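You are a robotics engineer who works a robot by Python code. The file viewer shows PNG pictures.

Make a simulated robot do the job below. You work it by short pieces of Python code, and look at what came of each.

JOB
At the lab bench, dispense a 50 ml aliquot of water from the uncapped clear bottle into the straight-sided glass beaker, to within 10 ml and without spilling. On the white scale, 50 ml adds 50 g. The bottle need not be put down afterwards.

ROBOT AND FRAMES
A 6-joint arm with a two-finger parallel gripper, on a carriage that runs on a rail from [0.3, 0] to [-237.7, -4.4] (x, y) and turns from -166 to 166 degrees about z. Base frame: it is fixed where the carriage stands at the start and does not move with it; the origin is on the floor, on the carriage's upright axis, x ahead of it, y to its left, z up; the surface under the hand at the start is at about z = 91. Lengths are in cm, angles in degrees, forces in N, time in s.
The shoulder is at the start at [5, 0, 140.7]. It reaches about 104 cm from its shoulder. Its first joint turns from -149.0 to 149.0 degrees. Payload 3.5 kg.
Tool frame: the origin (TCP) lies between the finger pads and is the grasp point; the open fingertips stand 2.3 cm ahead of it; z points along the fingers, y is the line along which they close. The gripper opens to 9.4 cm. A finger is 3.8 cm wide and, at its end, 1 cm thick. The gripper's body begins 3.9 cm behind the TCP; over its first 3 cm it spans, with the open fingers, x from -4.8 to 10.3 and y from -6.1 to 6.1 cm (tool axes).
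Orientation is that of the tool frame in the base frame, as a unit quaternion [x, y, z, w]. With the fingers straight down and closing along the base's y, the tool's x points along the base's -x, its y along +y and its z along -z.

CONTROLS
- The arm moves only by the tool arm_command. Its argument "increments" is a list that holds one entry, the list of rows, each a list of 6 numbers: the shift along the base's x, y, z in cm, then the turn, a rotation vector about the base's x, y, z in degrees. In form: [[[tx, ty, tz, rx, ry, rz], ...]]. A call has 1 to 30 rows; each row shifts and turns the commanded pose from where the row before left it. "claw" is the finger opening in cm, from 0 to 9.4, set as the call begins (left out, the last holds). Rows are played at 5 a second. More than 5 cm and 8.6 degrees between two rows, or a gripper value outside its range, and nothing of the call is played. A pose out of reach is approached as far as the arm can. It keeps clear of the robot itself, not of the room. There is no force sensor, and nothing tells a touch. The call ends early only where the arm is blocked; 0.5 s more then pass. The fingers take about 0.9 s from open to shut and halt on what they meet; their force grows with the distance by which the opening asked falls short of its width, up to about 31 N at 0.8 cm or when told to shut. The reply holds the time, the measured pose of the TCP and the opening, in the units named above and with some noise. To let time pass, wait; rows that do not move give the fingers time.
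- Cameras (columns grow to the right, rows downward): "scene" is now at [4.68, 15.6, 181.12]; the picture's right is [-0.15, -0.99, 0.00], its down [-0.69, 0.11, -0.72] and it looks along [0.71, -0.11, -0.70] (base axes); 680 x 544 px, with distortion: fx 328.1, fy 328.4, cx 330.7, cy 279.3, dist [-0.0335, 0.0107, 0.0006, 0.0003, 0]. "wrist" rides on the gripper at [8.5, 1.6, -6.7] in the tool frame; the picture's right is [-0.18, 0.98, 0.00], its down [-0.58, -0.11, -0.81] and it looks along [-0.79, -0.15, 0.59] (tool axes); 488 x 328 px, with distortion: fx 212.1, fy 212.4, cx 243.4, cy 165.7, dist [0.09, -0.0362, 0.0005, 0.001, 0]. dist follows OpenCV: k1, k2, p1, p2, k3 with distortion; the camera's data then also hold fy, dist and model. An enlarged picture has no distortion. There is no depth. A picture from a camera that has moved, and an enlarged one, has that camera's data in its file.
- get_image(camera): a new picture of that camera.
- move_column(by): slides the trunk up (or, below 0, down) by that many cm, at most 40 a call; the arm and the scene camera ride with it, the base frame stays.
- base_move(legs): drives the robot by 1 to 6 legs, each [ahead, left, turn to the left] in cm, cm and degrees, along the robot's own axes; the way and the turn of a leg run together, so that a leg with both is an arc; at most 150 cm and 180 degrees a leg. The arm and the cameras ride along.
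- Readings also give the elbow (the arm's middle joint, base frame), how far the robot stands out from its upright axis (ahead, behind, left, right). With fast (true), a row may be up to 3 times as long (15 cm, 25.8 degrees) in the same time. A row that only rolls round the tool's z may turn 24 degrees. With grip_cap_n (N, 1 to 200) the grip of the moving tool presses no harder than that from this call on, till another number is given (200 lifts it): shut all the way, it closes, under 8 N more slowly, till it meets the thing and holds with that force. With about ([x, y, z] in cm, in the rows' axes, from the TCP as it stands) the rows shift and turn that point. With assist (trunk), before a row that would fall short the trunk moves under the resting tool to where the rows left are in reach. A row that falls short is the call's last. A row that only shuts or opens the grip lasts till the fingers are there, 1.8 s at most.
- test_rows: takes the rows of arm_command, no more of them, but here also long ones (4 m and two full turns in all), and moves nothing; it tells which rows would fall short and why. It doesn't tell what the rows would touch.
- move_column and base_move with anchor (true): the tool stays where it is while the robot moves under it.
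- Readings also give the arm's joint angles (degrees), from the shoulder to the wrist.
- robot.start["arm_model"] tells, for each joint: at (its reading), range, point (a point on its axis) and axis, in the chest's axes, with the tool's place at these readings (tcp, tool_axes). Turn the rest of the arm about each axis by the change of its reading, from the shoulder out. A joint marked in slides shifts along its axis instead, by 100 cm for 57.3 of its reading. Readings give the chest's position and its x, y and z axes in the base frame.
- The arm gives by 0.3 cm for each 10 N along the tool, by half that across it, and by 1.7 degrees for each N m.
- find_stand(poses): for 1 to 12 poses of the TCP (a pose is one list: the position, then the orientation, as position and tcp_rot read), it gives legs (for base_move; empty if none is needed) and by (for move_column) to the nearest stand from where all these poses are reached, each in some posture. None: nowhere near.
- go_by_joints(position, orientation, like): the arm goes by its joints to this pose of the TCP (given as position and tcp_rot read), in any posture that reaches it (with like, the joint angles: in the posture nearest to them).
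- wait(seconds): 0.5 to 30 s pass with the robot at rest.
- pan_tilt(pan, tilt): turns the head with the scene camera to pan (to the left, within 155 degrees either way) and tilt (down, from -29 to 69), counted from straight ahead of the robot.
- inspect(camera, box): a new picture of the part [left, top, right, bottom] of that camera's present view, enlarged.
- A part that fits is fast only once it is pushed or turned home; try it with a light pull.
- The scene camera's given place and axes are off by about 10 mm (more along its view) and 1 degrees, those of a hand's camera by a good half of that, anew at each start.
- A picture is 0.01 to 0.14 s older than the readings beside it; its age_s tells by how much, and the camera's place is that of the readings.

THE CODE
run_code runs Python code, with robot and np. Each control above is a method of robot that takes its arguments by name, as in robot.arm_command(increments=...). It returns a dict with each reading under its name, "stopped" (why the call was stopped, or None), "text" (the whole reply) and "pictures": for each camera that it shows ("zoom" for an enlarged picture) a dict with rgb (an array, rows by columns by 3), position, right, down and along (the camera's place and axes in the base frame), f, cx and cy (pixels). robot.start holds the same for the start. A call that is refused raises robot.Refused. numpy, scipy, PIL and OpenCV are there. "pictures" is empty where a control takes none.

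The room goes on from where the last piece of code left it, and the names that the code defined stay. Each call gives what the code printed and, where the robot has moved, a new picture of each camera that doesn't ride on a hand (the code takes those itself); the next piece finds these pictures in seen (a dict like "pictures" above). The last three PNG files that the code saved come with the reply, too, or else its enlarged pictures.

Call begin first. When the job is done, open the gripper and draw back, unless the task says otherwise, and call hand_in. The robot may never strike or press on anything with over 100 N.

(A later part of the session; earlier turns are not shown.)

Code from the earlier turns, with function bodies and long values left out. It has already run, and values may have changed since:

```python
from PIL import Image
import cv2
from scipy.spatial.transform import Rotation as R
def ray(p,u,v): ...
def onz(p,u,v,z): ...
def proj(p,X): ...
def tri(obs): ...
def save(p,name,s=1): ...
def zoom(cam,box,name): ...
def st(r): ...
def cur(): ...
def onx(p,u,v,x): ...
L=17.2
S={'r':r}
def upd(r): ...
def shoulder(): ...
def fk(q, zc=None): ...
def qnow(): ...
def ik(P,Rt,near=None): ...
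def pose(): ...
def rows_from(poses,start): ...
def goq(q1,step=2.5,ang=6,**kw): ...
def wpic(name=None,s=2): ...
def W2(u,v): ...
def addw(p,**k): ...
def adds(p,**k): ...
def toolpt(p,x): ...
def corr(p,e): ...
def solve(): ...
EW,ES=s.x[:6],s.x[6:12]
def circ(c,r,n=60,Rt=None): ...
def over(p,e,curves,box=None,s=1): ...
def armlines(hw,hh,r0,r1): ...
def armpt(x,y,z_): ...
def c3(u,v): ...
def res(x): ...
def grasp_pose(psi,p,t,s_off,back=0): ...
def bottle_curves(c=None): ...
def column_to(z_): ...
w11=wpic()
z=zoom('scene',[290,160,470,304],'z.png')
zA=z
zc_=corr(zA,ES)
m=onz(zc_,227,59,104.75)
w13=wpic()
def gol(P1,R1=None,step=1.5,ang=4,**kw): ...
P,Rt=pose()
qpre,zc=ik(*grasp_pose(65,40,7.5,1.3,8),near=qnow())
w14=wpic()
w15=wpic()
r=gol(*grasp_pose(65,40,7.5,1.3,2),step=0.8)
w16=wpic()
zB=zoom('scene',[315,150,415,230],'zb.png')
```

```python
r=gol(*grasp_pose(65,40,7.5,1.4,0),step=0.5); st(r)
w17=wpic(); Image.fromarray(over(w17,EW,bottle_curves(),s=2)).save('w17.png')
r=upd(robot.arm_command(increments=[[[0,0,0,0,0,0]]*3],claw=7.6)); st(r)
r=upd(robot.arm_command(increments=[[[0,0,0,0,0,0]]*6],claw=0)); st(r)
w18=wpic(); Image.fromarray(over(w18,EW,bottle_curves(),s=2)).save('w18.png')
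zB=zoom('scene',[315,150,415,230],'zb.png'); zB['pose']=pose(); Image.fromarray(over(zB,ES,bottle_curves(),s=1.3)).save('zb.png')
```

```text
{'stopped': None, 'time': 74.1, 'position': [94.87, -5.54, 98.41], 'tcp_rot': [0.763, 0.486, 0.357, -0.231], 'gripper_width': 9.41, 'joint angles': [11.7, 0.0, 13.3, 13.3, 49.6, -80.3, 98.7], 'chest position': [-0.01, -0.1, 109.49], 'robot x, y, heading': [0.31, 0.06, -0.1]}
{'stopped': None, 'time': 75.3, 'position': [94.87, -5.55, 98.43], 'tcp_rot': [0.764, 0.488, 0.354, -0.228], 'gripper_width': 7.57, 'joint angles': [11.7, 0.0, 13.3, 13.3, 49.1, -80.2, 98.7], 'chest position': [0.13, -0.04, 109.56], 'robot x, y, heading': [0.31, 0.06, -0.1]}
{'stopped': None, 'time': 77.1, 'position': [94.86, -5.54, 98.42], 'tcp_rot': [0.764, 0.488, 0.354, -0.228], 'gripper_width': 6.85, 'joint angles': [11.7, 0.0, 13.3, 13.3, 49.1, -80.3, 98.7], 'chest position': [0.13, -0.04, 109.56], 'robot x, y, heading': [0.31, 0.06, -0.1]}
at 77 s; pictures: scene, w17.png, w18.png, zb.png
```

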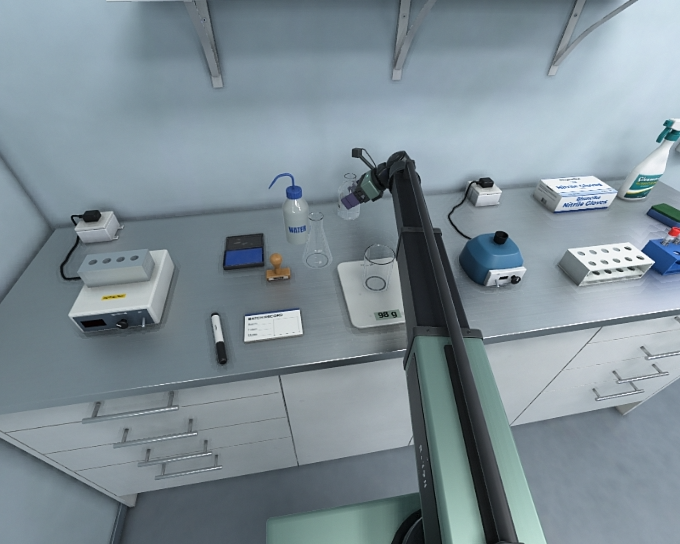

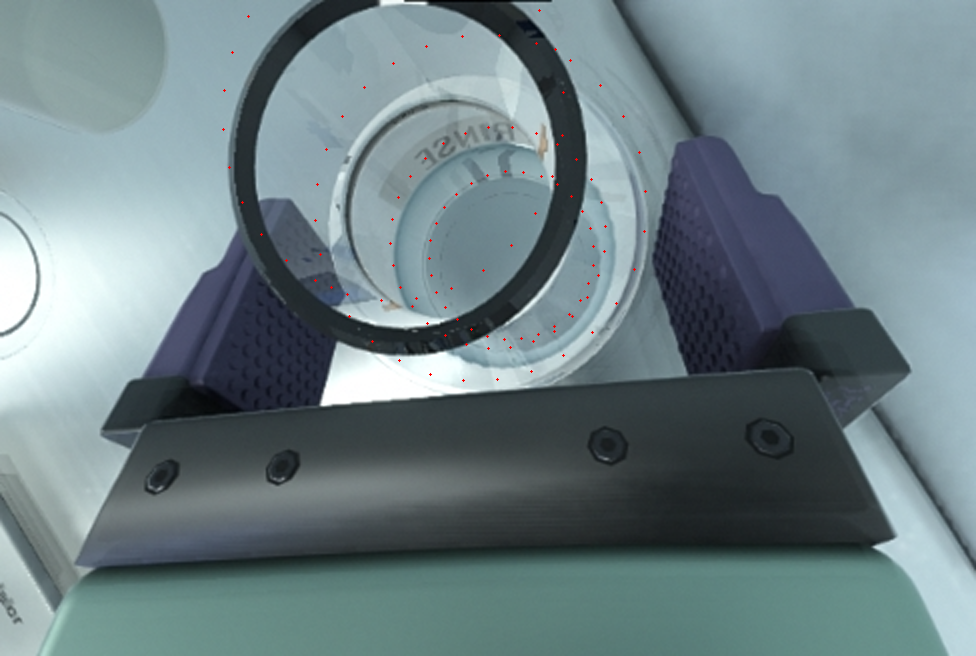

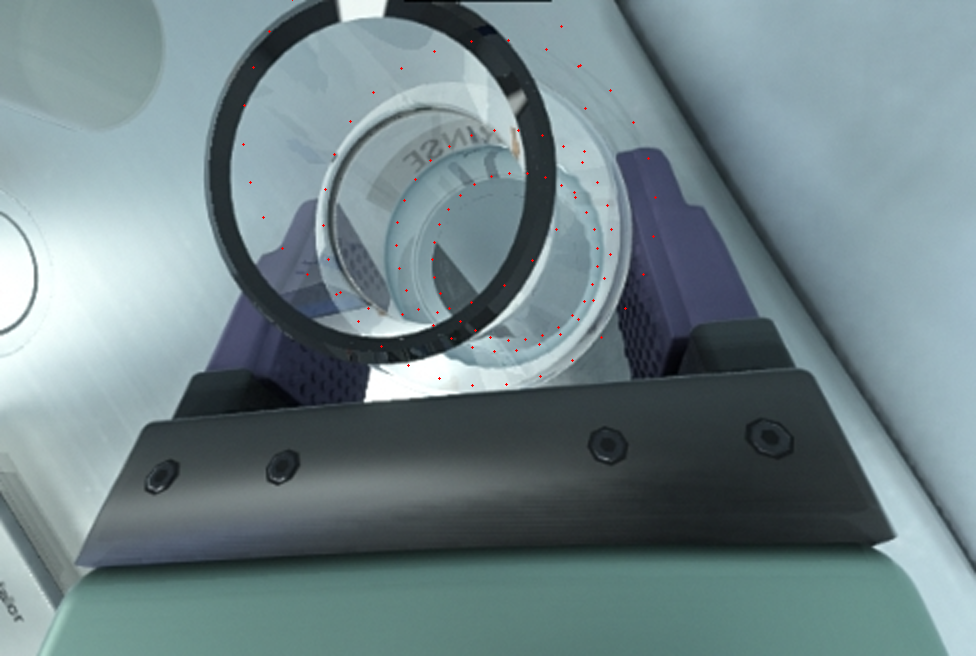

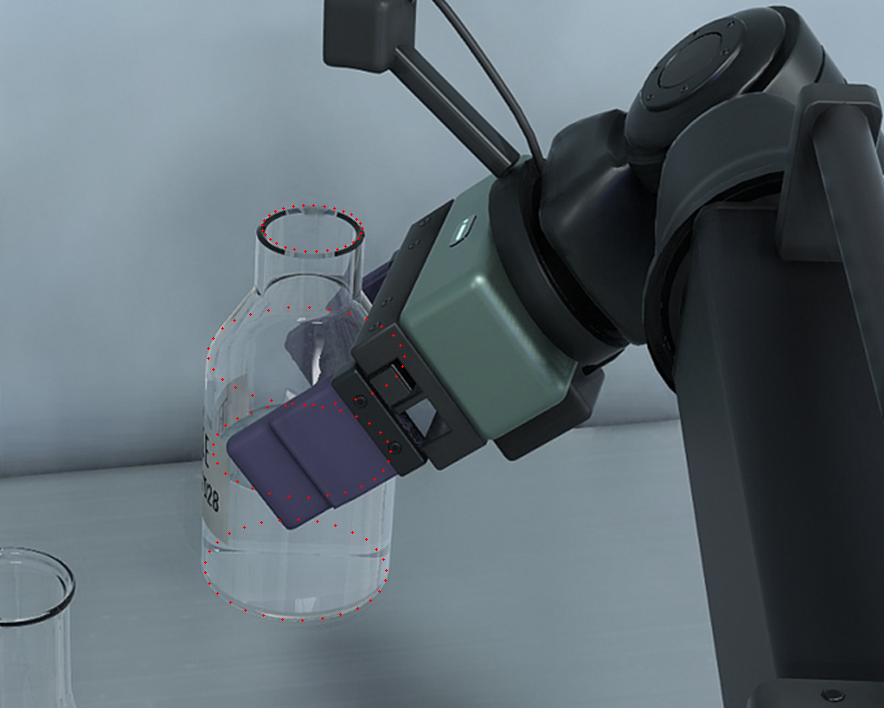

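```python
Pg,Rg=pose(); qg=qnow(); zg=S['r']['chest position'][2]
mg=onz(corr(zB,ES),(310+.5)/1.3-.5,(231+.5)/1.3-.5,104.75); print(mg)
hd=Rg.apply([0,0,1]); hd[2]=0; hd/=np.linalg.norm(hd)
RB=R.from_matrix(np.array([hd,np.cross([0,0,1],hd),[0,0,1]]).T)
R_tb=Rg.inv()*RB; m_t=Rg.inv().apply(mg-Pg); print('mouth in tool',m_t, 'mouth rel TCP in bottle axes',RB.inv().apply(mg-Pg))
r=column_to(zg+3); st(r)
r=column_to(125); st(r)
w19=wpic('w19.png')
def pour_pose(lip,az,th,spin,rl=1.7):
    Rp=R.from_euler('z',az,degrees=True)*R.from_euler('y',th,degrees=True)
    Rb=Rp*R.from_euler('z',spin,degrees=True)
    mouth=np.array(lip)-Rp.apply([rl,0,0]); Rt=Rb*R_tb.inv()
    return mouth-Rt.apply(m_t),Rt
BK=np.array([61.28,-4.9,102.5])
for az,sp in [(55,35),(45,35),(40,45),(70,30)]:
    print(az,sp)
    for th in (0,30,60,75,80,88):
        q,zc=ik(*pour_pose(BK+[0,0,2.2],az,th,sp),near=np.array([10,60,30,-70,90])); print('  ',th,q,round(zc,2))
```

```text
[ 95.44  -4.24 104.75]
mouth in tool [ 5.75 -0.04 -3.  ] mouth rel TCP in bottle axes [1.42 0.02 6.33]
{'stopped': None, 'time': 78.1, 'position': [95.04, -5.49, 101.48], 'tcp_rot': [0.764, 0.488, 0.354, -0.232], 'gripper_width': 6.85, 'joint angles': [11.7, 0.0, 13.3, 13.3, 49.3, -80.3, 98.8], 'chest position': [0.01, 0.15, 112.67], 'robot x, y, heading': [0.31, 0.06, -0.1]}
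{'stopped': None, 'time': 80.0, 'position': [94.97, -5.52, 113.77], 'tcp_rot': [0.763, 0.488, 0.355, -0.232], 'gripper_width': 6.85, 'joint angles': [11.7, 0.0, 13.3, 13.3, 49.5, -80.3, 98.7], 'chest position': [0.08, 0.06, 124.84], 'robot x, y, heading': [0.31, 0.06, -0.1]}
55 35
   0 [  20.63   59.07   47.93 -105.69   76.5 ] 109.47
   30 [  16.75   60.24   21.6  -110.37   84.71] 115.64
   60 [  10.89   62.67   -3.05 -120.02   92.78] 118.88
   75 [   7.83   64.29  -15.3  -126.88   95.14] 119.09
   80 [   6.84   64.87  -19.55 -129.38   95.45] 118.94
   88 [   5.34   65.81  -26.67 -133.51   95.28] 118.48
45 35
   0 [ 21.23  56.35  49.27 -98.64  82.85] 109.47
   30 [  17.43   58.16   24.48 -106.72   93.75] 115.64
   60 [  11.87   61.56    2.18 -120.09  103.21] 118.88
   75 [   9.03   63.69   -8.61 -128.71  106.04] 119.09
   80 [   8.13   64.43  -12.35 -131.78  106.49] 118.94
   88 [   6.76   65.62  -18.69 -136.83  106.52] 118.48
40 45
   0 [  20.86   57.45   48.71 -102.13   79.76] 109.47
   30 [  17.5    59.49   26.44 -112.23   92.15] 114.82
   60 [  12.79   62.98    6.92 -127.23  102.77] 117.46
   75 [  10.42   65.07   -2.45 -136.41  106.4 ] 117.51
   80 [   9.68   65.78   -5.72 -139.66  107.17] 117.33
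   88 [   8.54   66.91  -11.34 -144.99  107.74] 116.84
70 30
   0 [  19.65   61.8    45.8  -112.28   69.97] 109.47
   30 [  15.68   61.97   17.35 -111.26   74.15] 115.98
   60 [   9.32   62.87   -9.74 -114.67   81.08] 119.47
   75 [   5.85   63.71  -23.2  -118.71   83.76] 119.75
   80 [   4.71   64.04  -27.77 -120.33   84.32] 119.61
   88 [   2.95   64.61  -35.25 -123.14   84.72] 119.16
at 80 s; pictures: scene, w19.png
```

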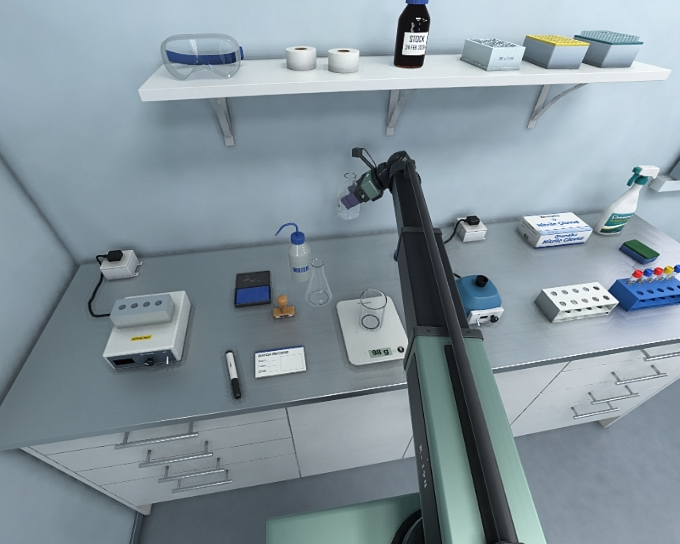

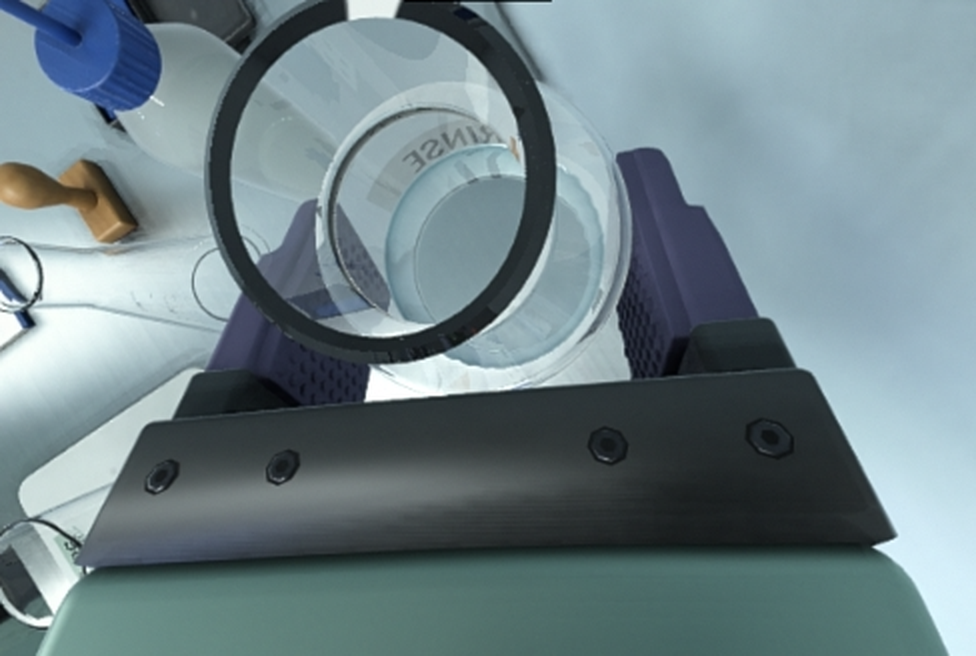

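```python
def boxpts(x,y,z_,d=0.5):
    g=np.meshgrid(*[np.linspace(a,b,int(np.ceil((b-a)/d))+1) for a,b in (x,y,z_)]); return np.stack([k.ravel() for k in g],1)
hand=np.vstack([boxpts((-1.9,1.9),(3.4,5.0),(-3.9,2.3)),boxpts((-1.9,1.9),(-5.0,-3.4),(-3.9,2.3)),boxpts((-2.8,2.8),(-5.5,5.5),(-9.8,-3.9)),boxpts((-4.8,-2.6),(-3,3),(-8.6,-4.5)),boxpts((7.5,10.4),(0,3.2),(-8.7,-5.3))])
def rb(a): return np.interp(a,[-13.75,-4.75,-2.45,0],[3.5,3.5,1.87,1.87])
botl=np.vstack([circ([0,0,a],rb(a),36) for a in np.arange(-13.75,0.01,0.25)])
botl_t=R_tb.apply(botl)+m_t
def clear(P,Rt):
    out=[]
    for pts in (hand,botl_t):
        X=Rt.apply(pts)+P; dr=np.maximum(np.hypot(X[:,0]-BK[0],X[:,1]-BK[1])-3.5,0); dz=np.maximum(X[:,2]-BK[2],0)
        out+= [np.hypot(dr,dz).min()]
    out+=[(Rt.apply(np.vstack([hand,botl_t]))+P)[:,2].min()]
    return np.array(out)
def lipt(az,back,h): return BK+np.array([-back*np.cos(np.radians(az)),-back*np.sin(np.radians(az)),h])
for az,sp in [(110,-40),(115,-45),(120,-35),(125,-45)]:
    print(az,sp)
    for th in (0,30,60,70,75,80,88):
        ps=pour_pose(lipt(az,0.8,2.0),az,th,sp)
        q,zc=ik(*ps,near=np.array([10,60,30,-70,90])); print('  ',th,q,round(zc,2),clear(*ps))
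```

```text
110 -40
   0 [ 21.85  56.16  49.81 -91.49  88.96] 109.27 [ 0.    0.   90.75]
   30 [ 18.57  53.5   27.91 -74.44  79.3 ] 115.06 [ 0.    0.   91.69]
   60 [ 12.76  49.73   2.97 -56.16  80.18] 118.03 [ 2.06  0.   96.07]
   70 [ 10.39  48.47  -7.44 -51.01  83.36] 118.22 [ 2.4   0.22 98.11]
   75 [  9.16  47.88 -13.17 -48.78  85.53] 118.16 [ 2.58  0.49 99.2 ]
   80 [  7.91  47.31 -19.26 -46.83  88.05] 118.0 [  2.79   0.77 100.34]
   88 [  5.89  46.47 -29.66 -44.35  92.72] 117.53 [  3.07   1.23 101.58]
115 -45
   0 [ 21.69  56.32  49.81 -91.37  89.06] 109.27 [ 0.    0.   90.75]
   30 [ 18.76  53.48  30.04 -73.21  77.57] 114.63 [ 0.   0.  91.7]
   60 [ 13.62  49.42   8.13 -52.99  75.65] 117.28 [ 1.87  0.   96.07]
   70 [ 11.53  48.05  -1.24 -46.76  77.9 ] 117.42 [ 2.21  0.23 98.11]
   75 [ 10.44  47.38  -6.56 -43.9   79.71] 117.33 [ 2.39  0.5  99.21]
   80 [  9.33  46.75 -12.36 -41.25  82.02] 117.15 [  2.6    0.77 100.35]
   88 [  7.54  45.79 -22.73 -37.58  86.8 ] 116.67 [  2.94   1.24 101.35]
120 -35
   0 [  20.95   60.22   48.7  -102.19   79.7 ] 109.27 [ 0.    0.   90.75]
   30 [ 18.29  57.    28.51 -82.71  67.56] 115.45 [ 0.   0.  91.7]
   60 [ 13.36  52.16   8.11 -60.85  65.27] 118.69 [ 2.24  0.   96.07]
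   70 [ 11.3   50.47  -0.3  -53.98  67.16] 118.95 [ 2.58  0.23 98.11]
   75 [ 10.21  49.64  -5.05 -50.76  68.72] 118.91 [ 2.77  0.5  99.21]
   80 [  9.09  48.84 -10.21 -47.74  70.75] 118.76 [  2.98   0.78 100.35]
   88 [  7.26  47.63 -19.47 -43.42  74.99] 118.3 [  2.99   1.24 101.84]
125 -45
   0 [ 21.07  59.11  49.29 -98.51  82.96] 109.27 [ 0.    0.   90.75]
   30 [ 18.79  55.84  32.21 -78.4   68.72] 114.63 [ 0.   0.  91.7]
   60 [ 14.72  51.01  16.   -55.32  62.26] 117.28 [ 1.87  0.   96.07]
   70 [ 13.03  49.31   9.44 -47.59  62.24] 117.42 [ 2.21  0.23 98.11]
   75 [ 12.14  48.48   5.69 -43.81  62.78] 117.33 [ 2.39  0.5  99.21]
   80 [ 11.24  47.67   1.51 -40.12  63.79] 117.15 [  2.6    0.77 100.35]
   88 [  9.76  46.43  -6.35 -34.47  66.63] 116.67 [  2.94   1.24 101.35]
at 80 s; pictures: none, as the robot has not moved
```

```python
# volume kept against tilt
g=np.mgrid[-3.3:3.3:0.05,-3.3:3.3:0.05,0.4:13.75:0.05].reshape(3,-1).T+0.025
ri=np.interp(g[:,2],[0,9,11.3,13.75],[3.22,3.22,1.55,1.55]); g=g[np.hypot(g[:,0],g[:,1])<ri]; dv=0.05**3
print('fill',(g[:,2]<5.35).sum()*dv)
for th in (65,70,74,76,78,80,82,84,86,88,90):
    t=np.radians(th); hh=(g[:,2]-13.75)*np.cos(t)-(g[:,0]-1.55)*np.sin(t); print(th,round((hh<0).sum()*dv),end='; ')
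print()
AZ,SP=120,-45
LIP=lipt(AZ,0.6,2.9)
def pose_at(th,lip=None,zc=None):
    lip=LIP if lip is None else lip
    zc=S['r']['chest position'][2] if zc is None else zc
    P,Rt=pour_pose(lip,AZ,th,SP); W=P-L*Rt.apply([0,0,1]); P=P+[0,0,zc-W[2]]
    return P,Rt
for th in range(0,71,10): print(th,clear(*pose_at(th)),ik(*pose_at(th),near=qnow())[0])
def ease(n): 
    t=np.linspace(0,1,n+1); return t*t*(3-2*t)
def play(ps,**kw):
    rows=rows_from(ps[1:],ps[0])
    for i in range(0,len(rows),30):
        r=upd(robot.arm_command(increments=[rows[i:i+30]],**kw))
        if r['stopped']: print('STOP',r['text']); break
    return r
from scipy.spatial.transform import Slerp
def glide(P1,R1,n):
    P0,Ra=pose(); sl=Slerp([0,1],R.concatenate([Ra,R1])); ps=[]
    W0=P0-L*Ra.apply([0,0,1]); W1=P1-L*R1.apply([0,0,1]); W1[2]=W0[2]
    for t in ease(n):
        Rt=sl(t); ps.append((W0+(W1-W0)*t+L*Rt.apply([0,0,1]),Rt))
    return play(ps)
r=glide(*pose_at(0),28); st(r); print(pose_at(0)[0])
w20=wpic('w20.png')
```

```text
fill 161.17200000000003
65 279; 70 248; 74 213; 76 194; 78 175; 80 155; 82 136; 84 117; 86 98; 88 80; 90 63; 
0 [  8.32   3.82 106.32] [ 21.31  57.57  49.65 -94.89  86.07]
10 [  6.29   1.71 104.21] [ 20.67  56.78  43.18 -89.07  80.87]
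20 [  4.86   0.25 102.72] [ 19.8   55.75  37.1  -82.62  76.57]
30 [  4.28   1.81 101.9 ] [ 18.69  54.51  31.21 -75.72  73.17]
40 [  4.     3.04 101.78] [ 17.35  53.11  25.29 -68.54  70.7 ]
50 [  3.84   4.07 102.37] [ 15.8   51.6   19.03 -61.22  69.26]
60 [  4.21   5.04 103.63] [ 14.05  50.05  12.09 -53.94  69.  ]
70 [  5.18   6.07 105.54] [ 12.15  48.51   4.03 -46.9   70.19]
{'stopped': None, 'time': 85.8, 'position': [62.08, -8.23, 113.83], 'tcp_rot': [0.721, 0.55, 0.336, -0.255], 'gripper_width': 6.85, 'joint angles': [21.4, 0.0, 5.0, 5.0, 49.7, -94.5, 85.9], 'chest position': [0.07, 0.07, 124.69], 'robot x, y, heading': [0.31, 0.06, -0.1]}
[ 62.08  -8.27 113.59]
at 86 s; pictures: scene, w20.png
```

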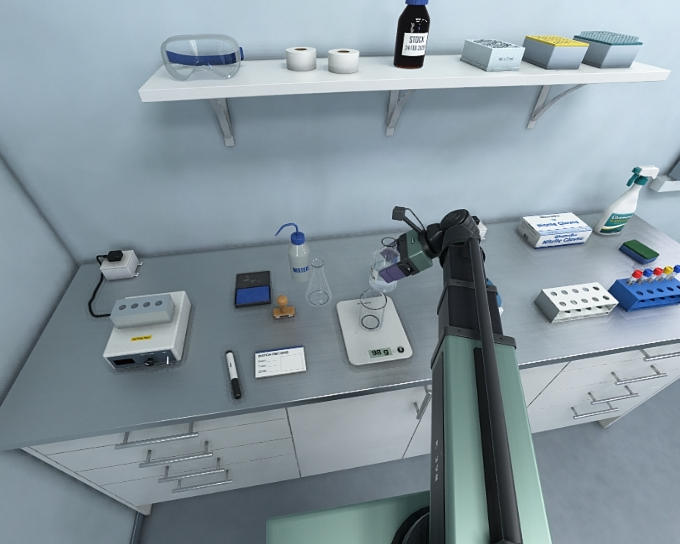

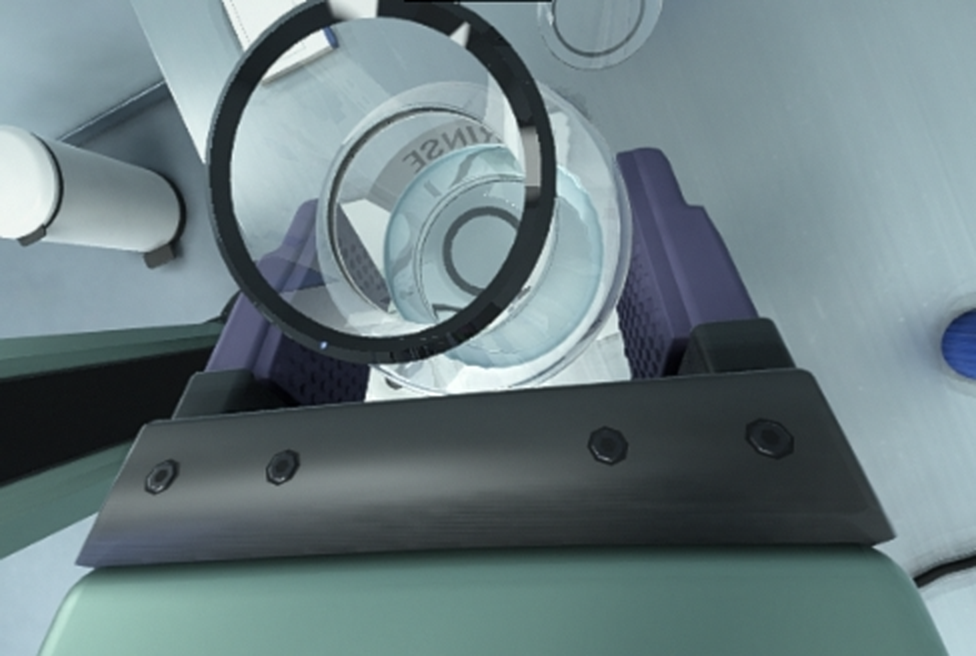

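```python
r=column_to(129); 
print([ (th,clear(*pose_at(th))[:2].min().round(1)) for th in range(0,63,5)])
def tilt_meas():
    P,Rt=pose(); ax=(Rt*R_tb).apply([0,0,1]); th=np.degrees(np.arccos(ax[2]))
    mouth=P+Rt.apply(m_t); d=np.array([0,0,-1.])+ax*ax[2]; d/=max(np.linalg.norm(d),1e-6)
    return round(th,2),mouth+1.7*d
TH=0
def tilt_to(th1,n,hold=0,lin=False):
    global TH
    ts=np.linspace(0,1,n+1) if lin else ease(n)
    ps=[pose_at(TH+(th1-TH)*t) for t in ts]; ps+= [ps[-1]]*hold
    r=play(ps); TH=th1; return r
r=tilt_to(62,30); st(r); print(tilt_meas(),LIP)
def held_curves():
    P,Rt=pose(); Rb=Rt*R_tb; mo=P+Rt.apply(m_t)
    return [circ(mo+Rb.apply([0,0,a]),r_,24,Rb) for a,r_ in [(0,1.7),(-13.5,3.4)]]+[circ(BK,3.35,30)]
w21=wpic('w21.png')
zB=zoom('scene',[320,230,450,370],'zb.png'); Image.fromarray(over(zB,ES,held_curves(),s=1.3)).save('zb.png')
```

```text
[(0, np.float64(8.2)), (5, np.float64(7.0)), (10, np.float64(6.0)), (15, np.float64(5.2)), (20, np.float64(4.6)), (25, np.float64(4.3)), (30, np.float64(4.5)), (35, np.float64(5.0)), (40, np.float64(5.8)), (45, np.float64(6.6)), (50, np.float64(7.4)), (55, np.float64(8.1)), (60, np.float64(8.4))]
{'stopped': None, 'time': 93.3, 'position': [64.11, -11.97, 115.84], 'tcp_rot': [0.646, 0.686, 0.23, 0.243], 'gripper_width': 6.85, 'joint angles': [13.9, 0.0, 2.8, 2.8, 11.1, -52.3, 68.8], 'chest position': [0.16, 0.01, 129.21], 'robot x, y, heading': [0.31, 0.06, -0.1]}
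(np.float64(61.89), array([ 61.51,  -5.54, 116.43])) [ 61.58  -5.42 105.4 ]
at 93 s; pictures: scene, w21.png, zb.png
```

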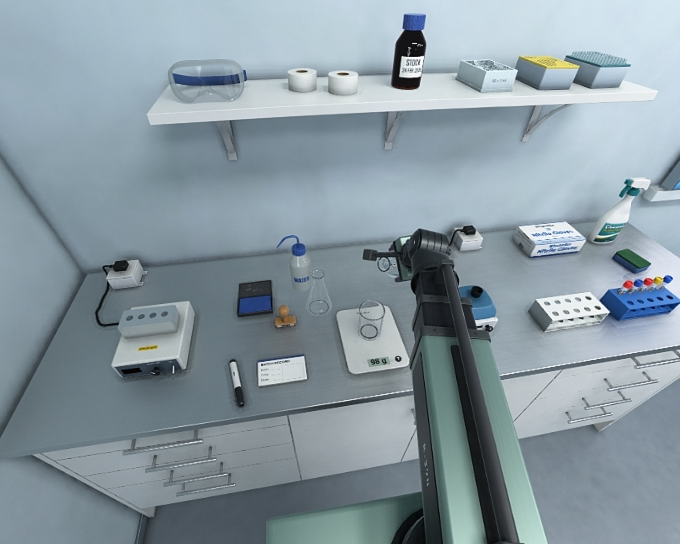

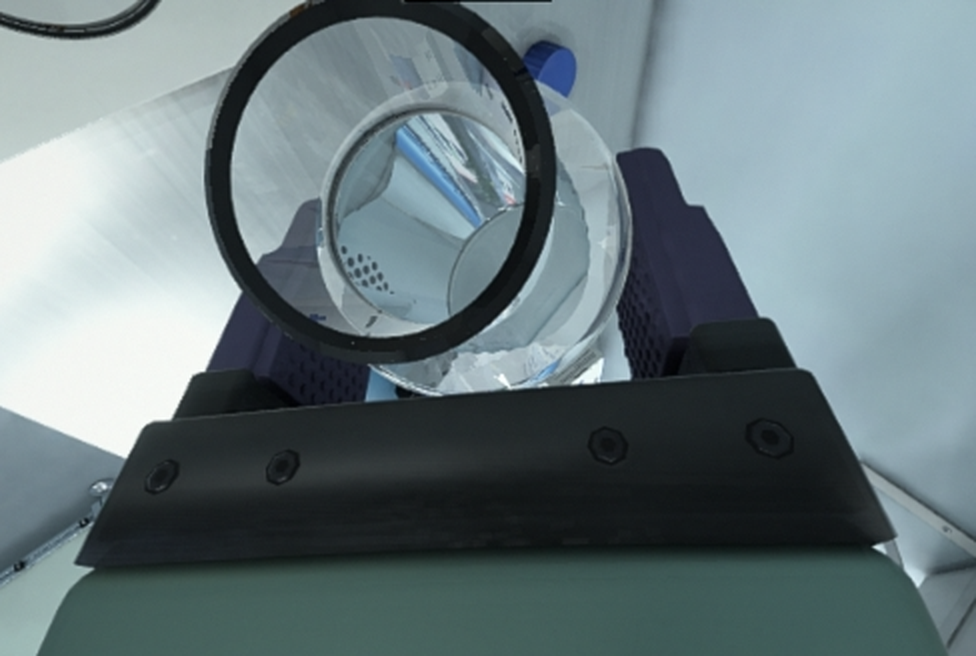

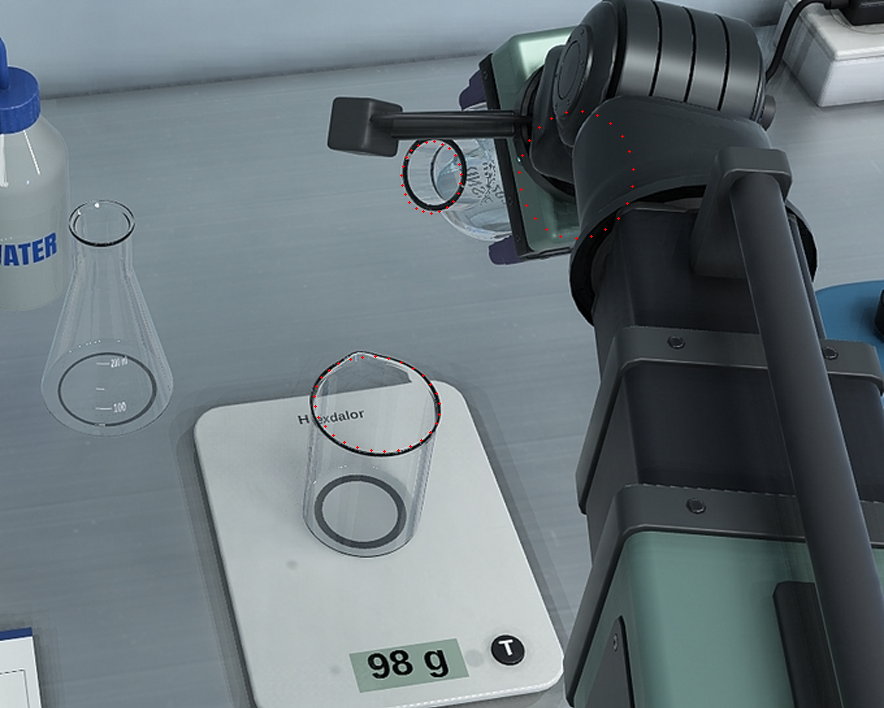

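```python
r=column_to(125.5); r=column_to(122); st(r)
r=tilt_to(69,8); print(tilt_meas(),clear(*pose()))
w22=wpic(); Image.fromarray(over(w22,EW,[circ(BK,3.35,60)],s=2)).save('w22.png')
zB=zoom('scene',[330,235,440,355],'zb.png'); Image.fromarray(over(zB,ES,held_curves(),s=1.3)).save('zb.png')
for th in (69,75,80,85,88): print(th,ik(*pour_pose(LIP,AZ,th,SP),near=qnow()))
```

```text
{'stopped': None, 'time': 95.2, 'position': [64.18, -11.94, 108.78], 'tcp_rot': [0.646, 0.686, 0.23, 0.243], 'gripper_width': 6.85, 'joint angles': [13.9, 0.0, 2.8, 2.8, 11.1, -52.2, 68.8], 'chest position': [-0.02, 0.08, 122.26], 'robot x, y, heading': [0.31, 0.06, -0.1]}
(np.float64(68.86), array([ 61.47,  -5.38, 109.24])) [  2.95   3.42 102.62]
69 (array([ 12.16,  48.67,   4.74, -47.57,  70.24]), np.float64(118.31986038743364))
75 (array([ 10.96,  47.77,  -0.79, -43.54,  71.73]), np.float64(118.23390533317719))
80 (array([  9.94,  47.05,  -5.93, -40.36,  73.54]), np.float64(118.05477855281676))
85 (array([  8.91,  46.35, -11.66, -37.37,  75.94]), np.float64(117.77934126650517))
88 (array([  8.29,  45.95, -15.41, -35.69,  77.69]), np.float64(117.56869183673572))
at 97 s; pictures: scene, w22.png, zb.png
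```

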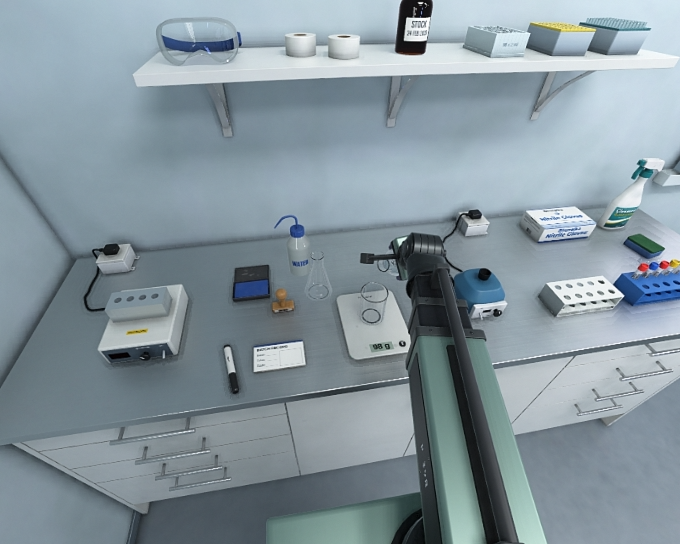

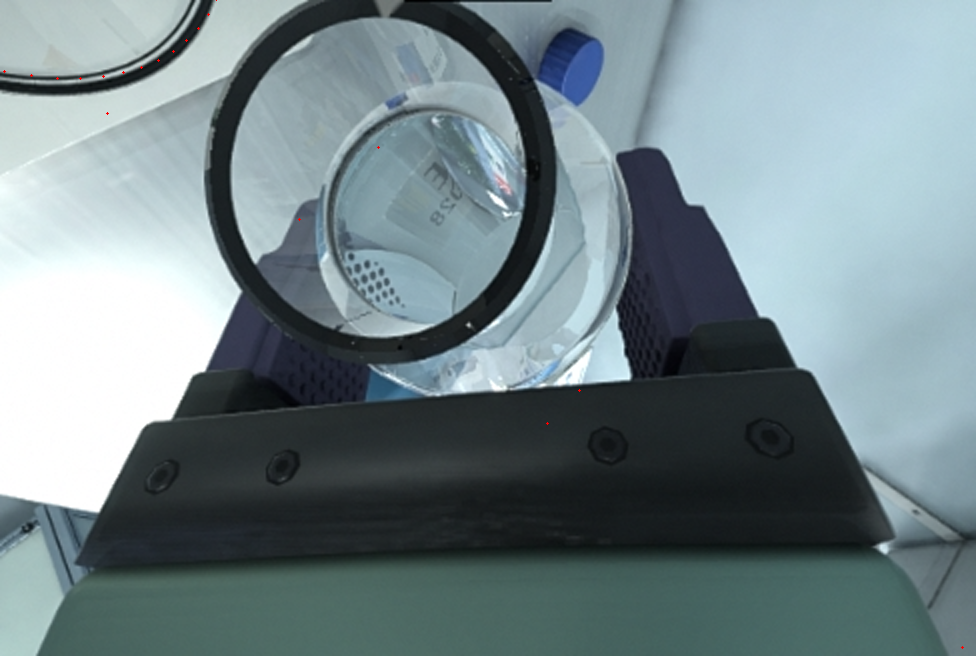

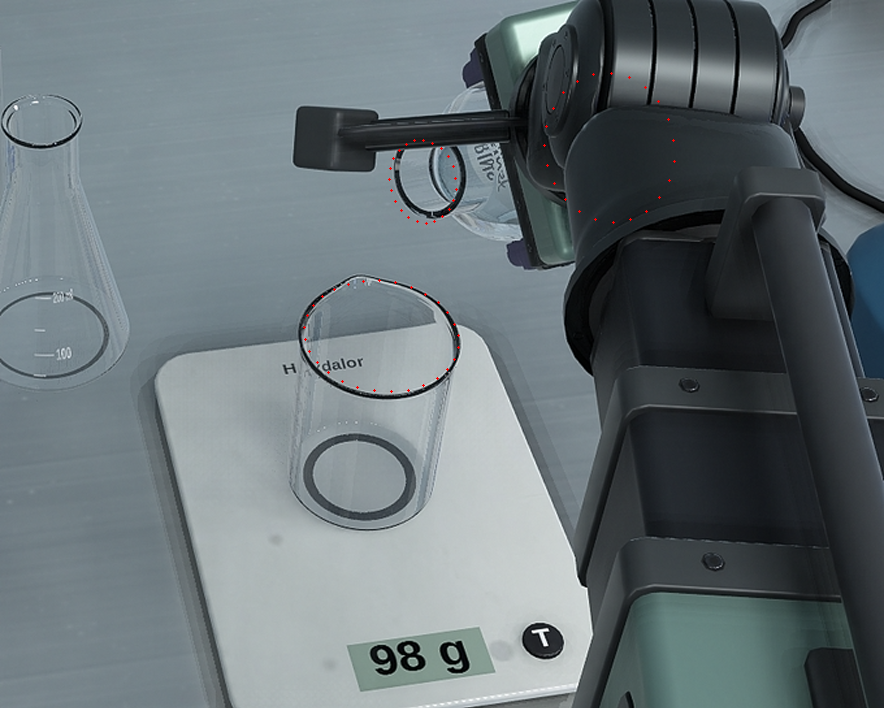

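```python
r=tilt_to(72,5)
r=column_to(118.2); st(r)
LIP=LIP+np.array([0,0.0,0])
r=tilt_to(75,6,hold=3); print(tilt_meas(),clear(*pose()))
def look(tag=''):
    w=wpic(); z=robot.inspect(camera='scene',box=[335,235,435,355])['pictures']['zoom']
    a=z['rgb']; b=cv2.resize(w['rgb'][:240,:340],None,fx=a.shape[0]/240,fy=a.shape[0]/240,interpolation=cv2.INTER_CUBIC)
    im=np.hstack([a,b[:a.shape[0]]]); Image.fromarray(im).save('look%s.png'%tag); return w,z
w,z=look()
Image.fromarray(over(w,EW,[circ(BK,3.35,60)],s=2)).save('w.png')
```

```text
{'stopped': None, 'time': 99.3, 'position': [64.13, -12.0, 105.89], 'tcp_rot': [0.615, 0.691, 0.205, 0.321], 'gripper_width': 6.85, 'joint angles': [12.0, 0.0, 2.3, 2.3, 2.8, -45.3, 70.1], 'chest position': [-0.05, 0.17, 118.17], 'robot x, y, heading': [0.31, 0.06, -0.1]}
(np.float64(75.06), array([ 61.44,  -5.59, 105.39])) [  2.58   0.96 100.12]
at 102 s; pictures: scene, look.png, w.png
```

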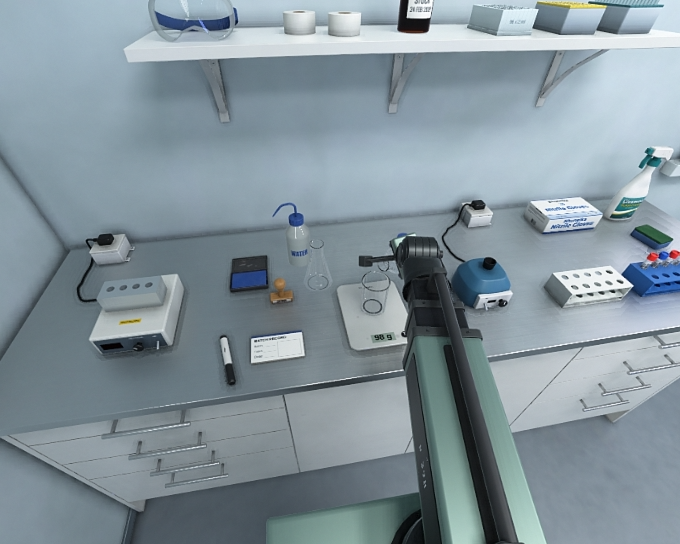

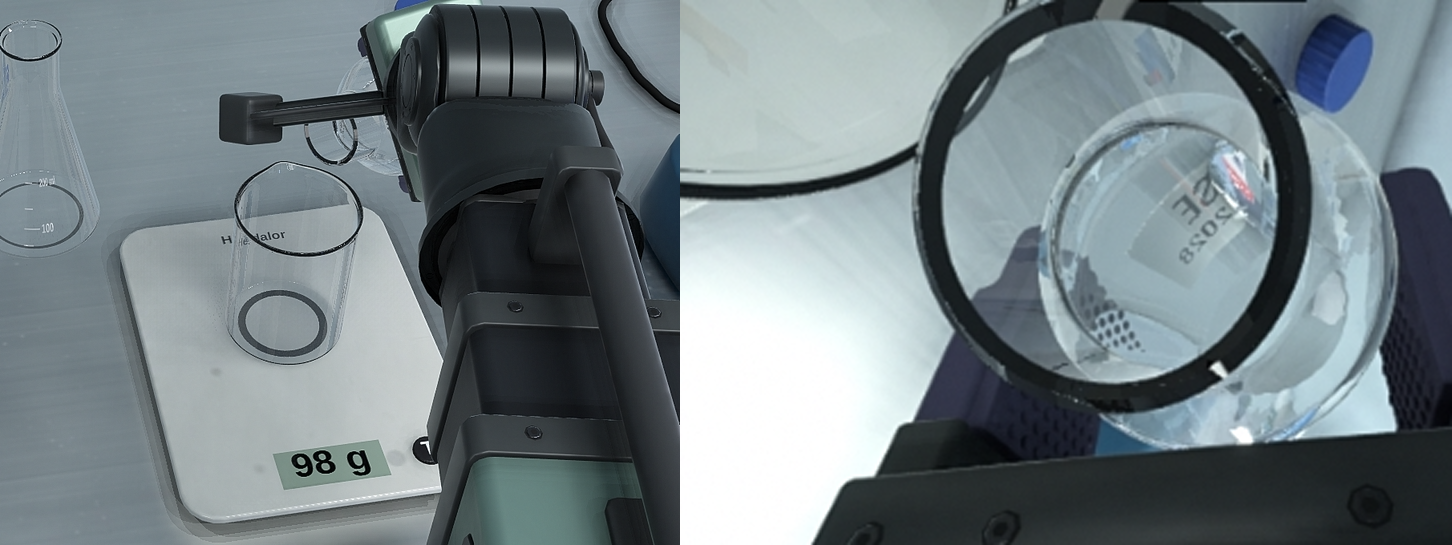

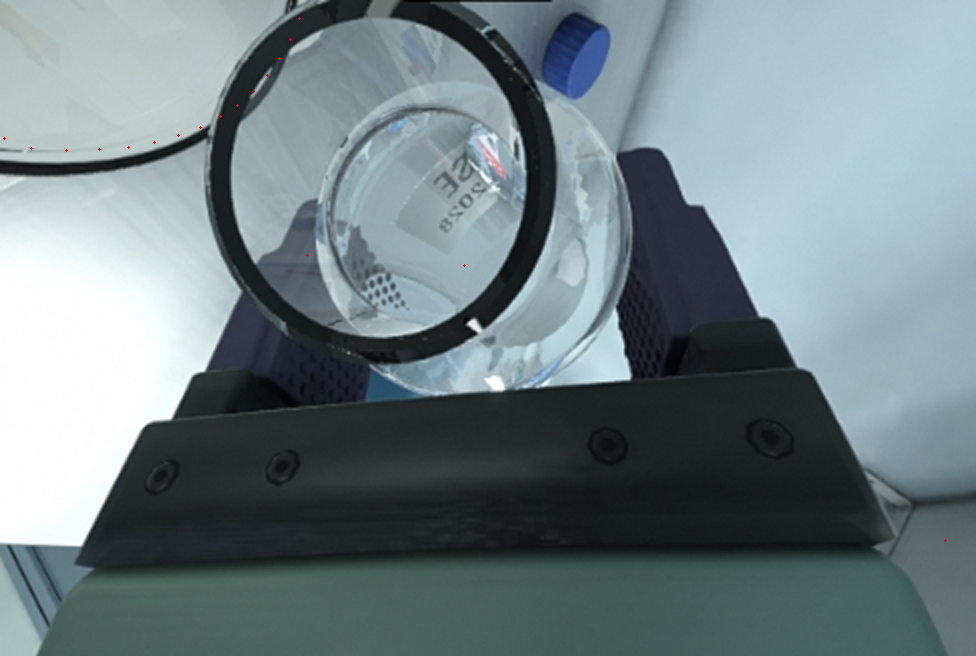

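```python
z=zoom('scene',[355,250,405,290],'zb.png')
P,Rt=pose(); th,lp=tilt_meas()
cv=held_curves()+[np.array([lp-[0,0,k] for k in np.arange(0,3.01,0.5)])]
Image.fromarray(over(z,ES,cv,s=1.2)).save('zb.png')
r=tilt_to(77.5,6,hold=5); print(tilt_meas())
w,z=look()
```

```text
(np.float64(77.53), array([ 61.55,  -5.54, 105.43]))
at 104 s; pictures: scene, zb.png, look.png
```

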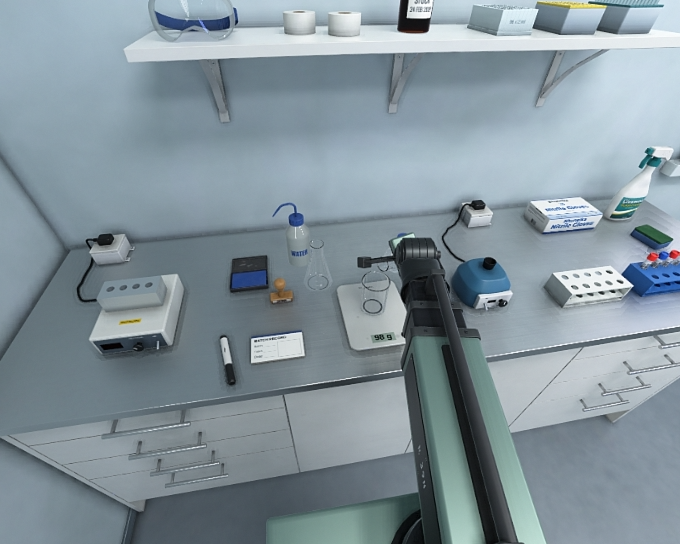

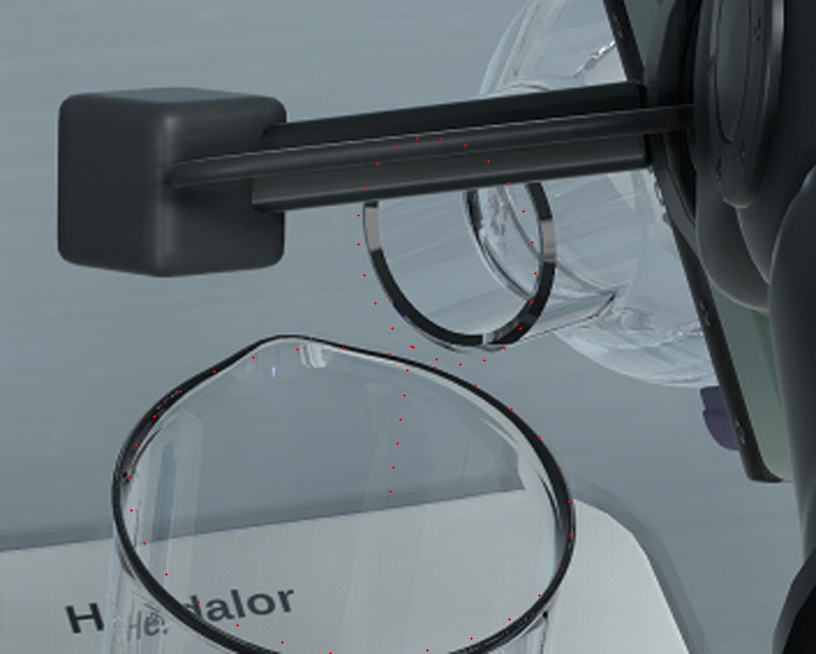

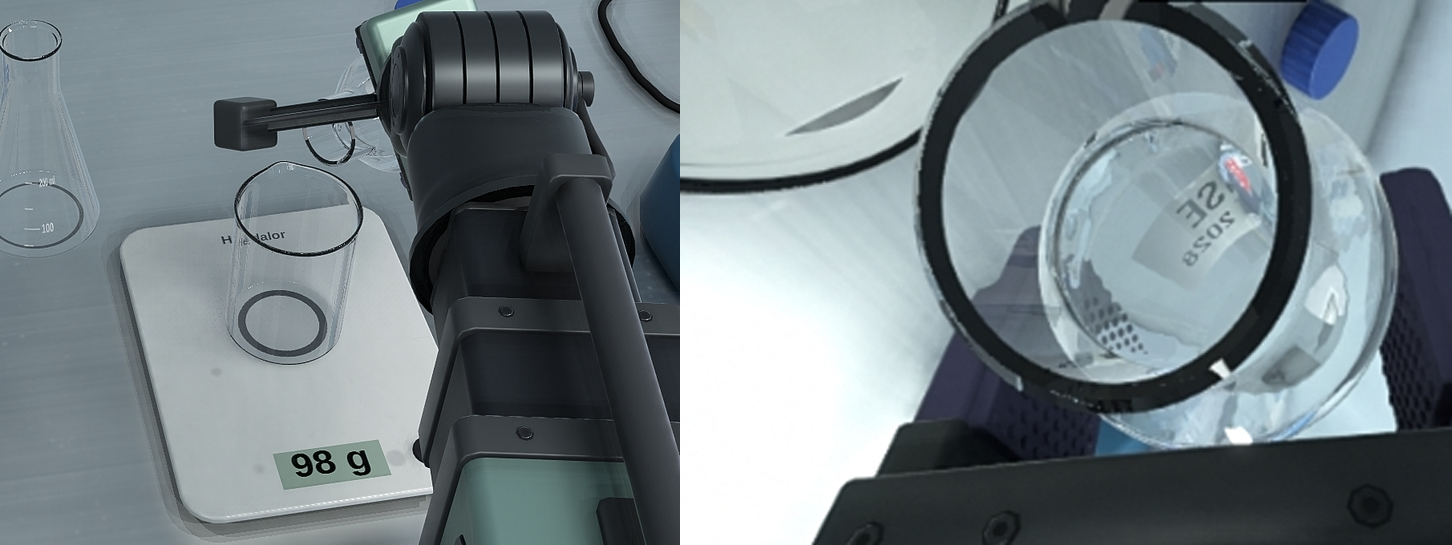

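```python
p0=pose_at(TH); LIP=LIP+np.array([0,0.3,0]); p1=pose_at(TH)
r=play([p0,((p0[0]+p1[0])/2,p0[1]),p1])
r=tilt_to(79.5,6,hold=6); print(tilt_meas(),clear(*pose()))
w,z=look()
```

```text
(np.float64(79.52), array([ 61.57,  -5.17, 105.56])) [  2.49   1.19 101.3 ]
at 107 s; pictures: scene, look.png
```

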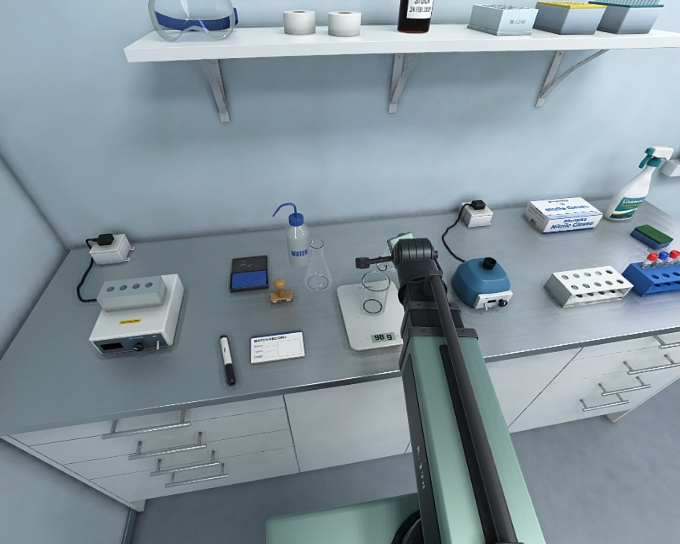

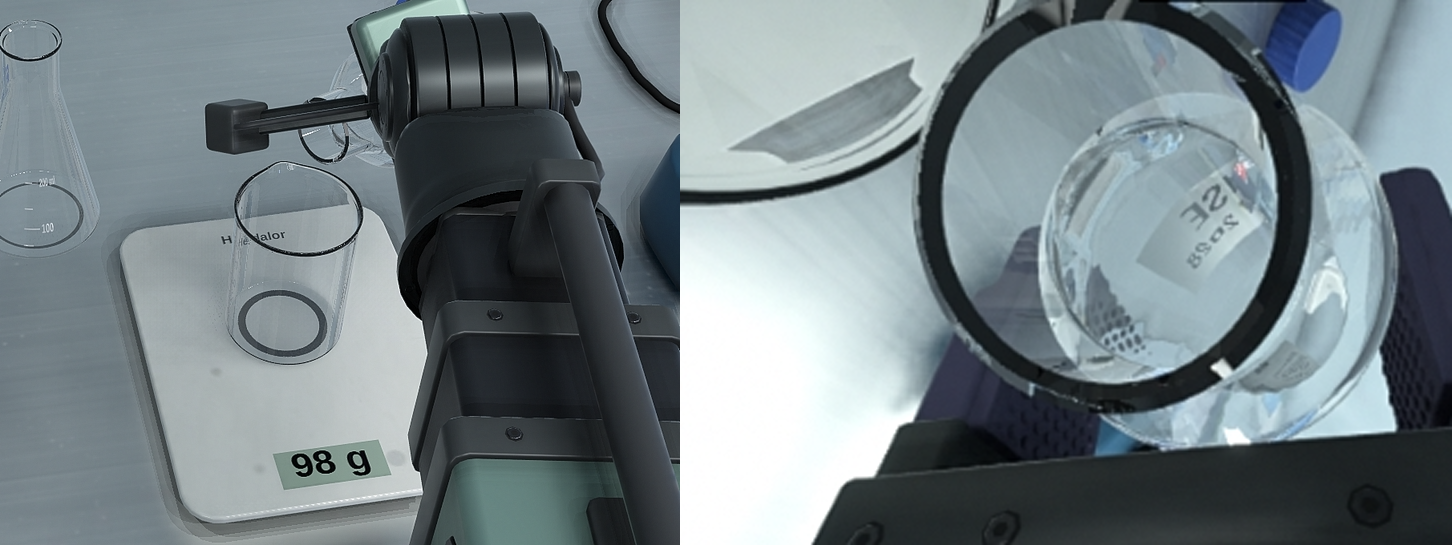

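```python
r=tilt_to(81,4,hold=5); print(tilt_meas())
w,z=look()
```

```text
(np.float64(81.06), array([ 61.6 ,  -5.3 , 105.59]))
at 109 s; pictures: scene, look.png
```

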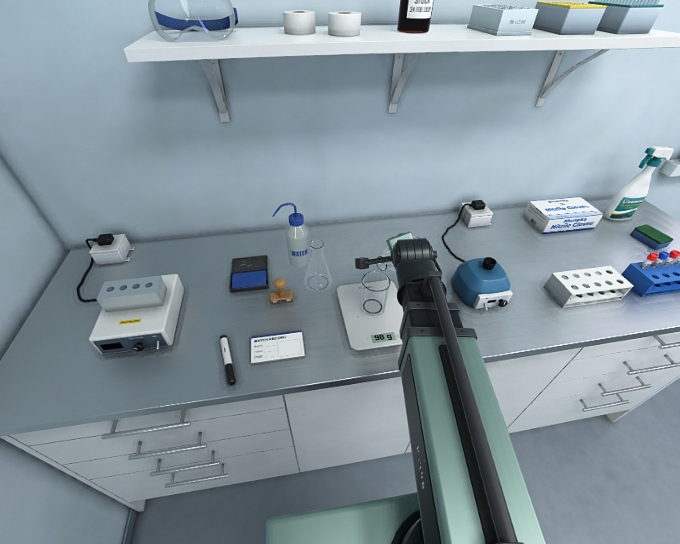

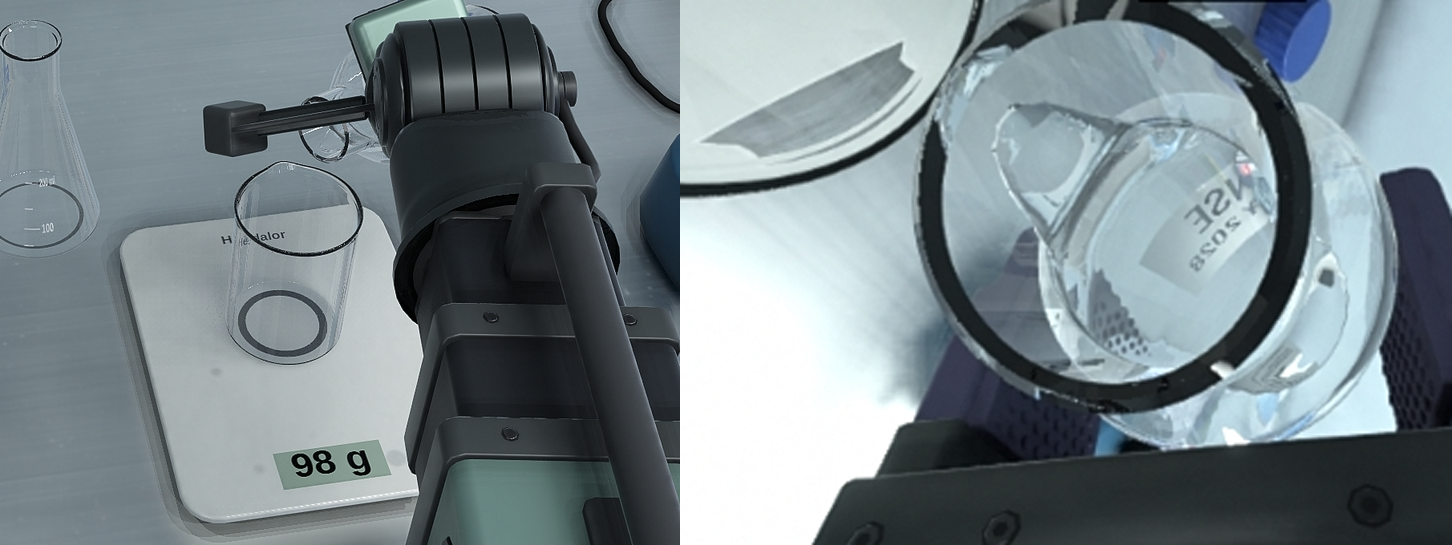

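```python
r=tilt_to(83.5,3,lin=True); print(tilt_meas(),r['time'])
w,z=look('1')
r=upd(robot.wait(seconds=1.0)); w,z=look('2'); print(r['time'])
r=upd(robot.wait(seconds=1.5)); w,z=look('3'); print(r['time'],tilt_meas())
```

```text
(np.float64(83.54), array([ 61.49,  -5.29, 105.72])) 110.2
112.4
115.2 (np.float64(83.54), array([ 61.49,  -5.28, 105.73]))
at 116 s; pictures: scene, look1.png, look2.png, look3.png
```

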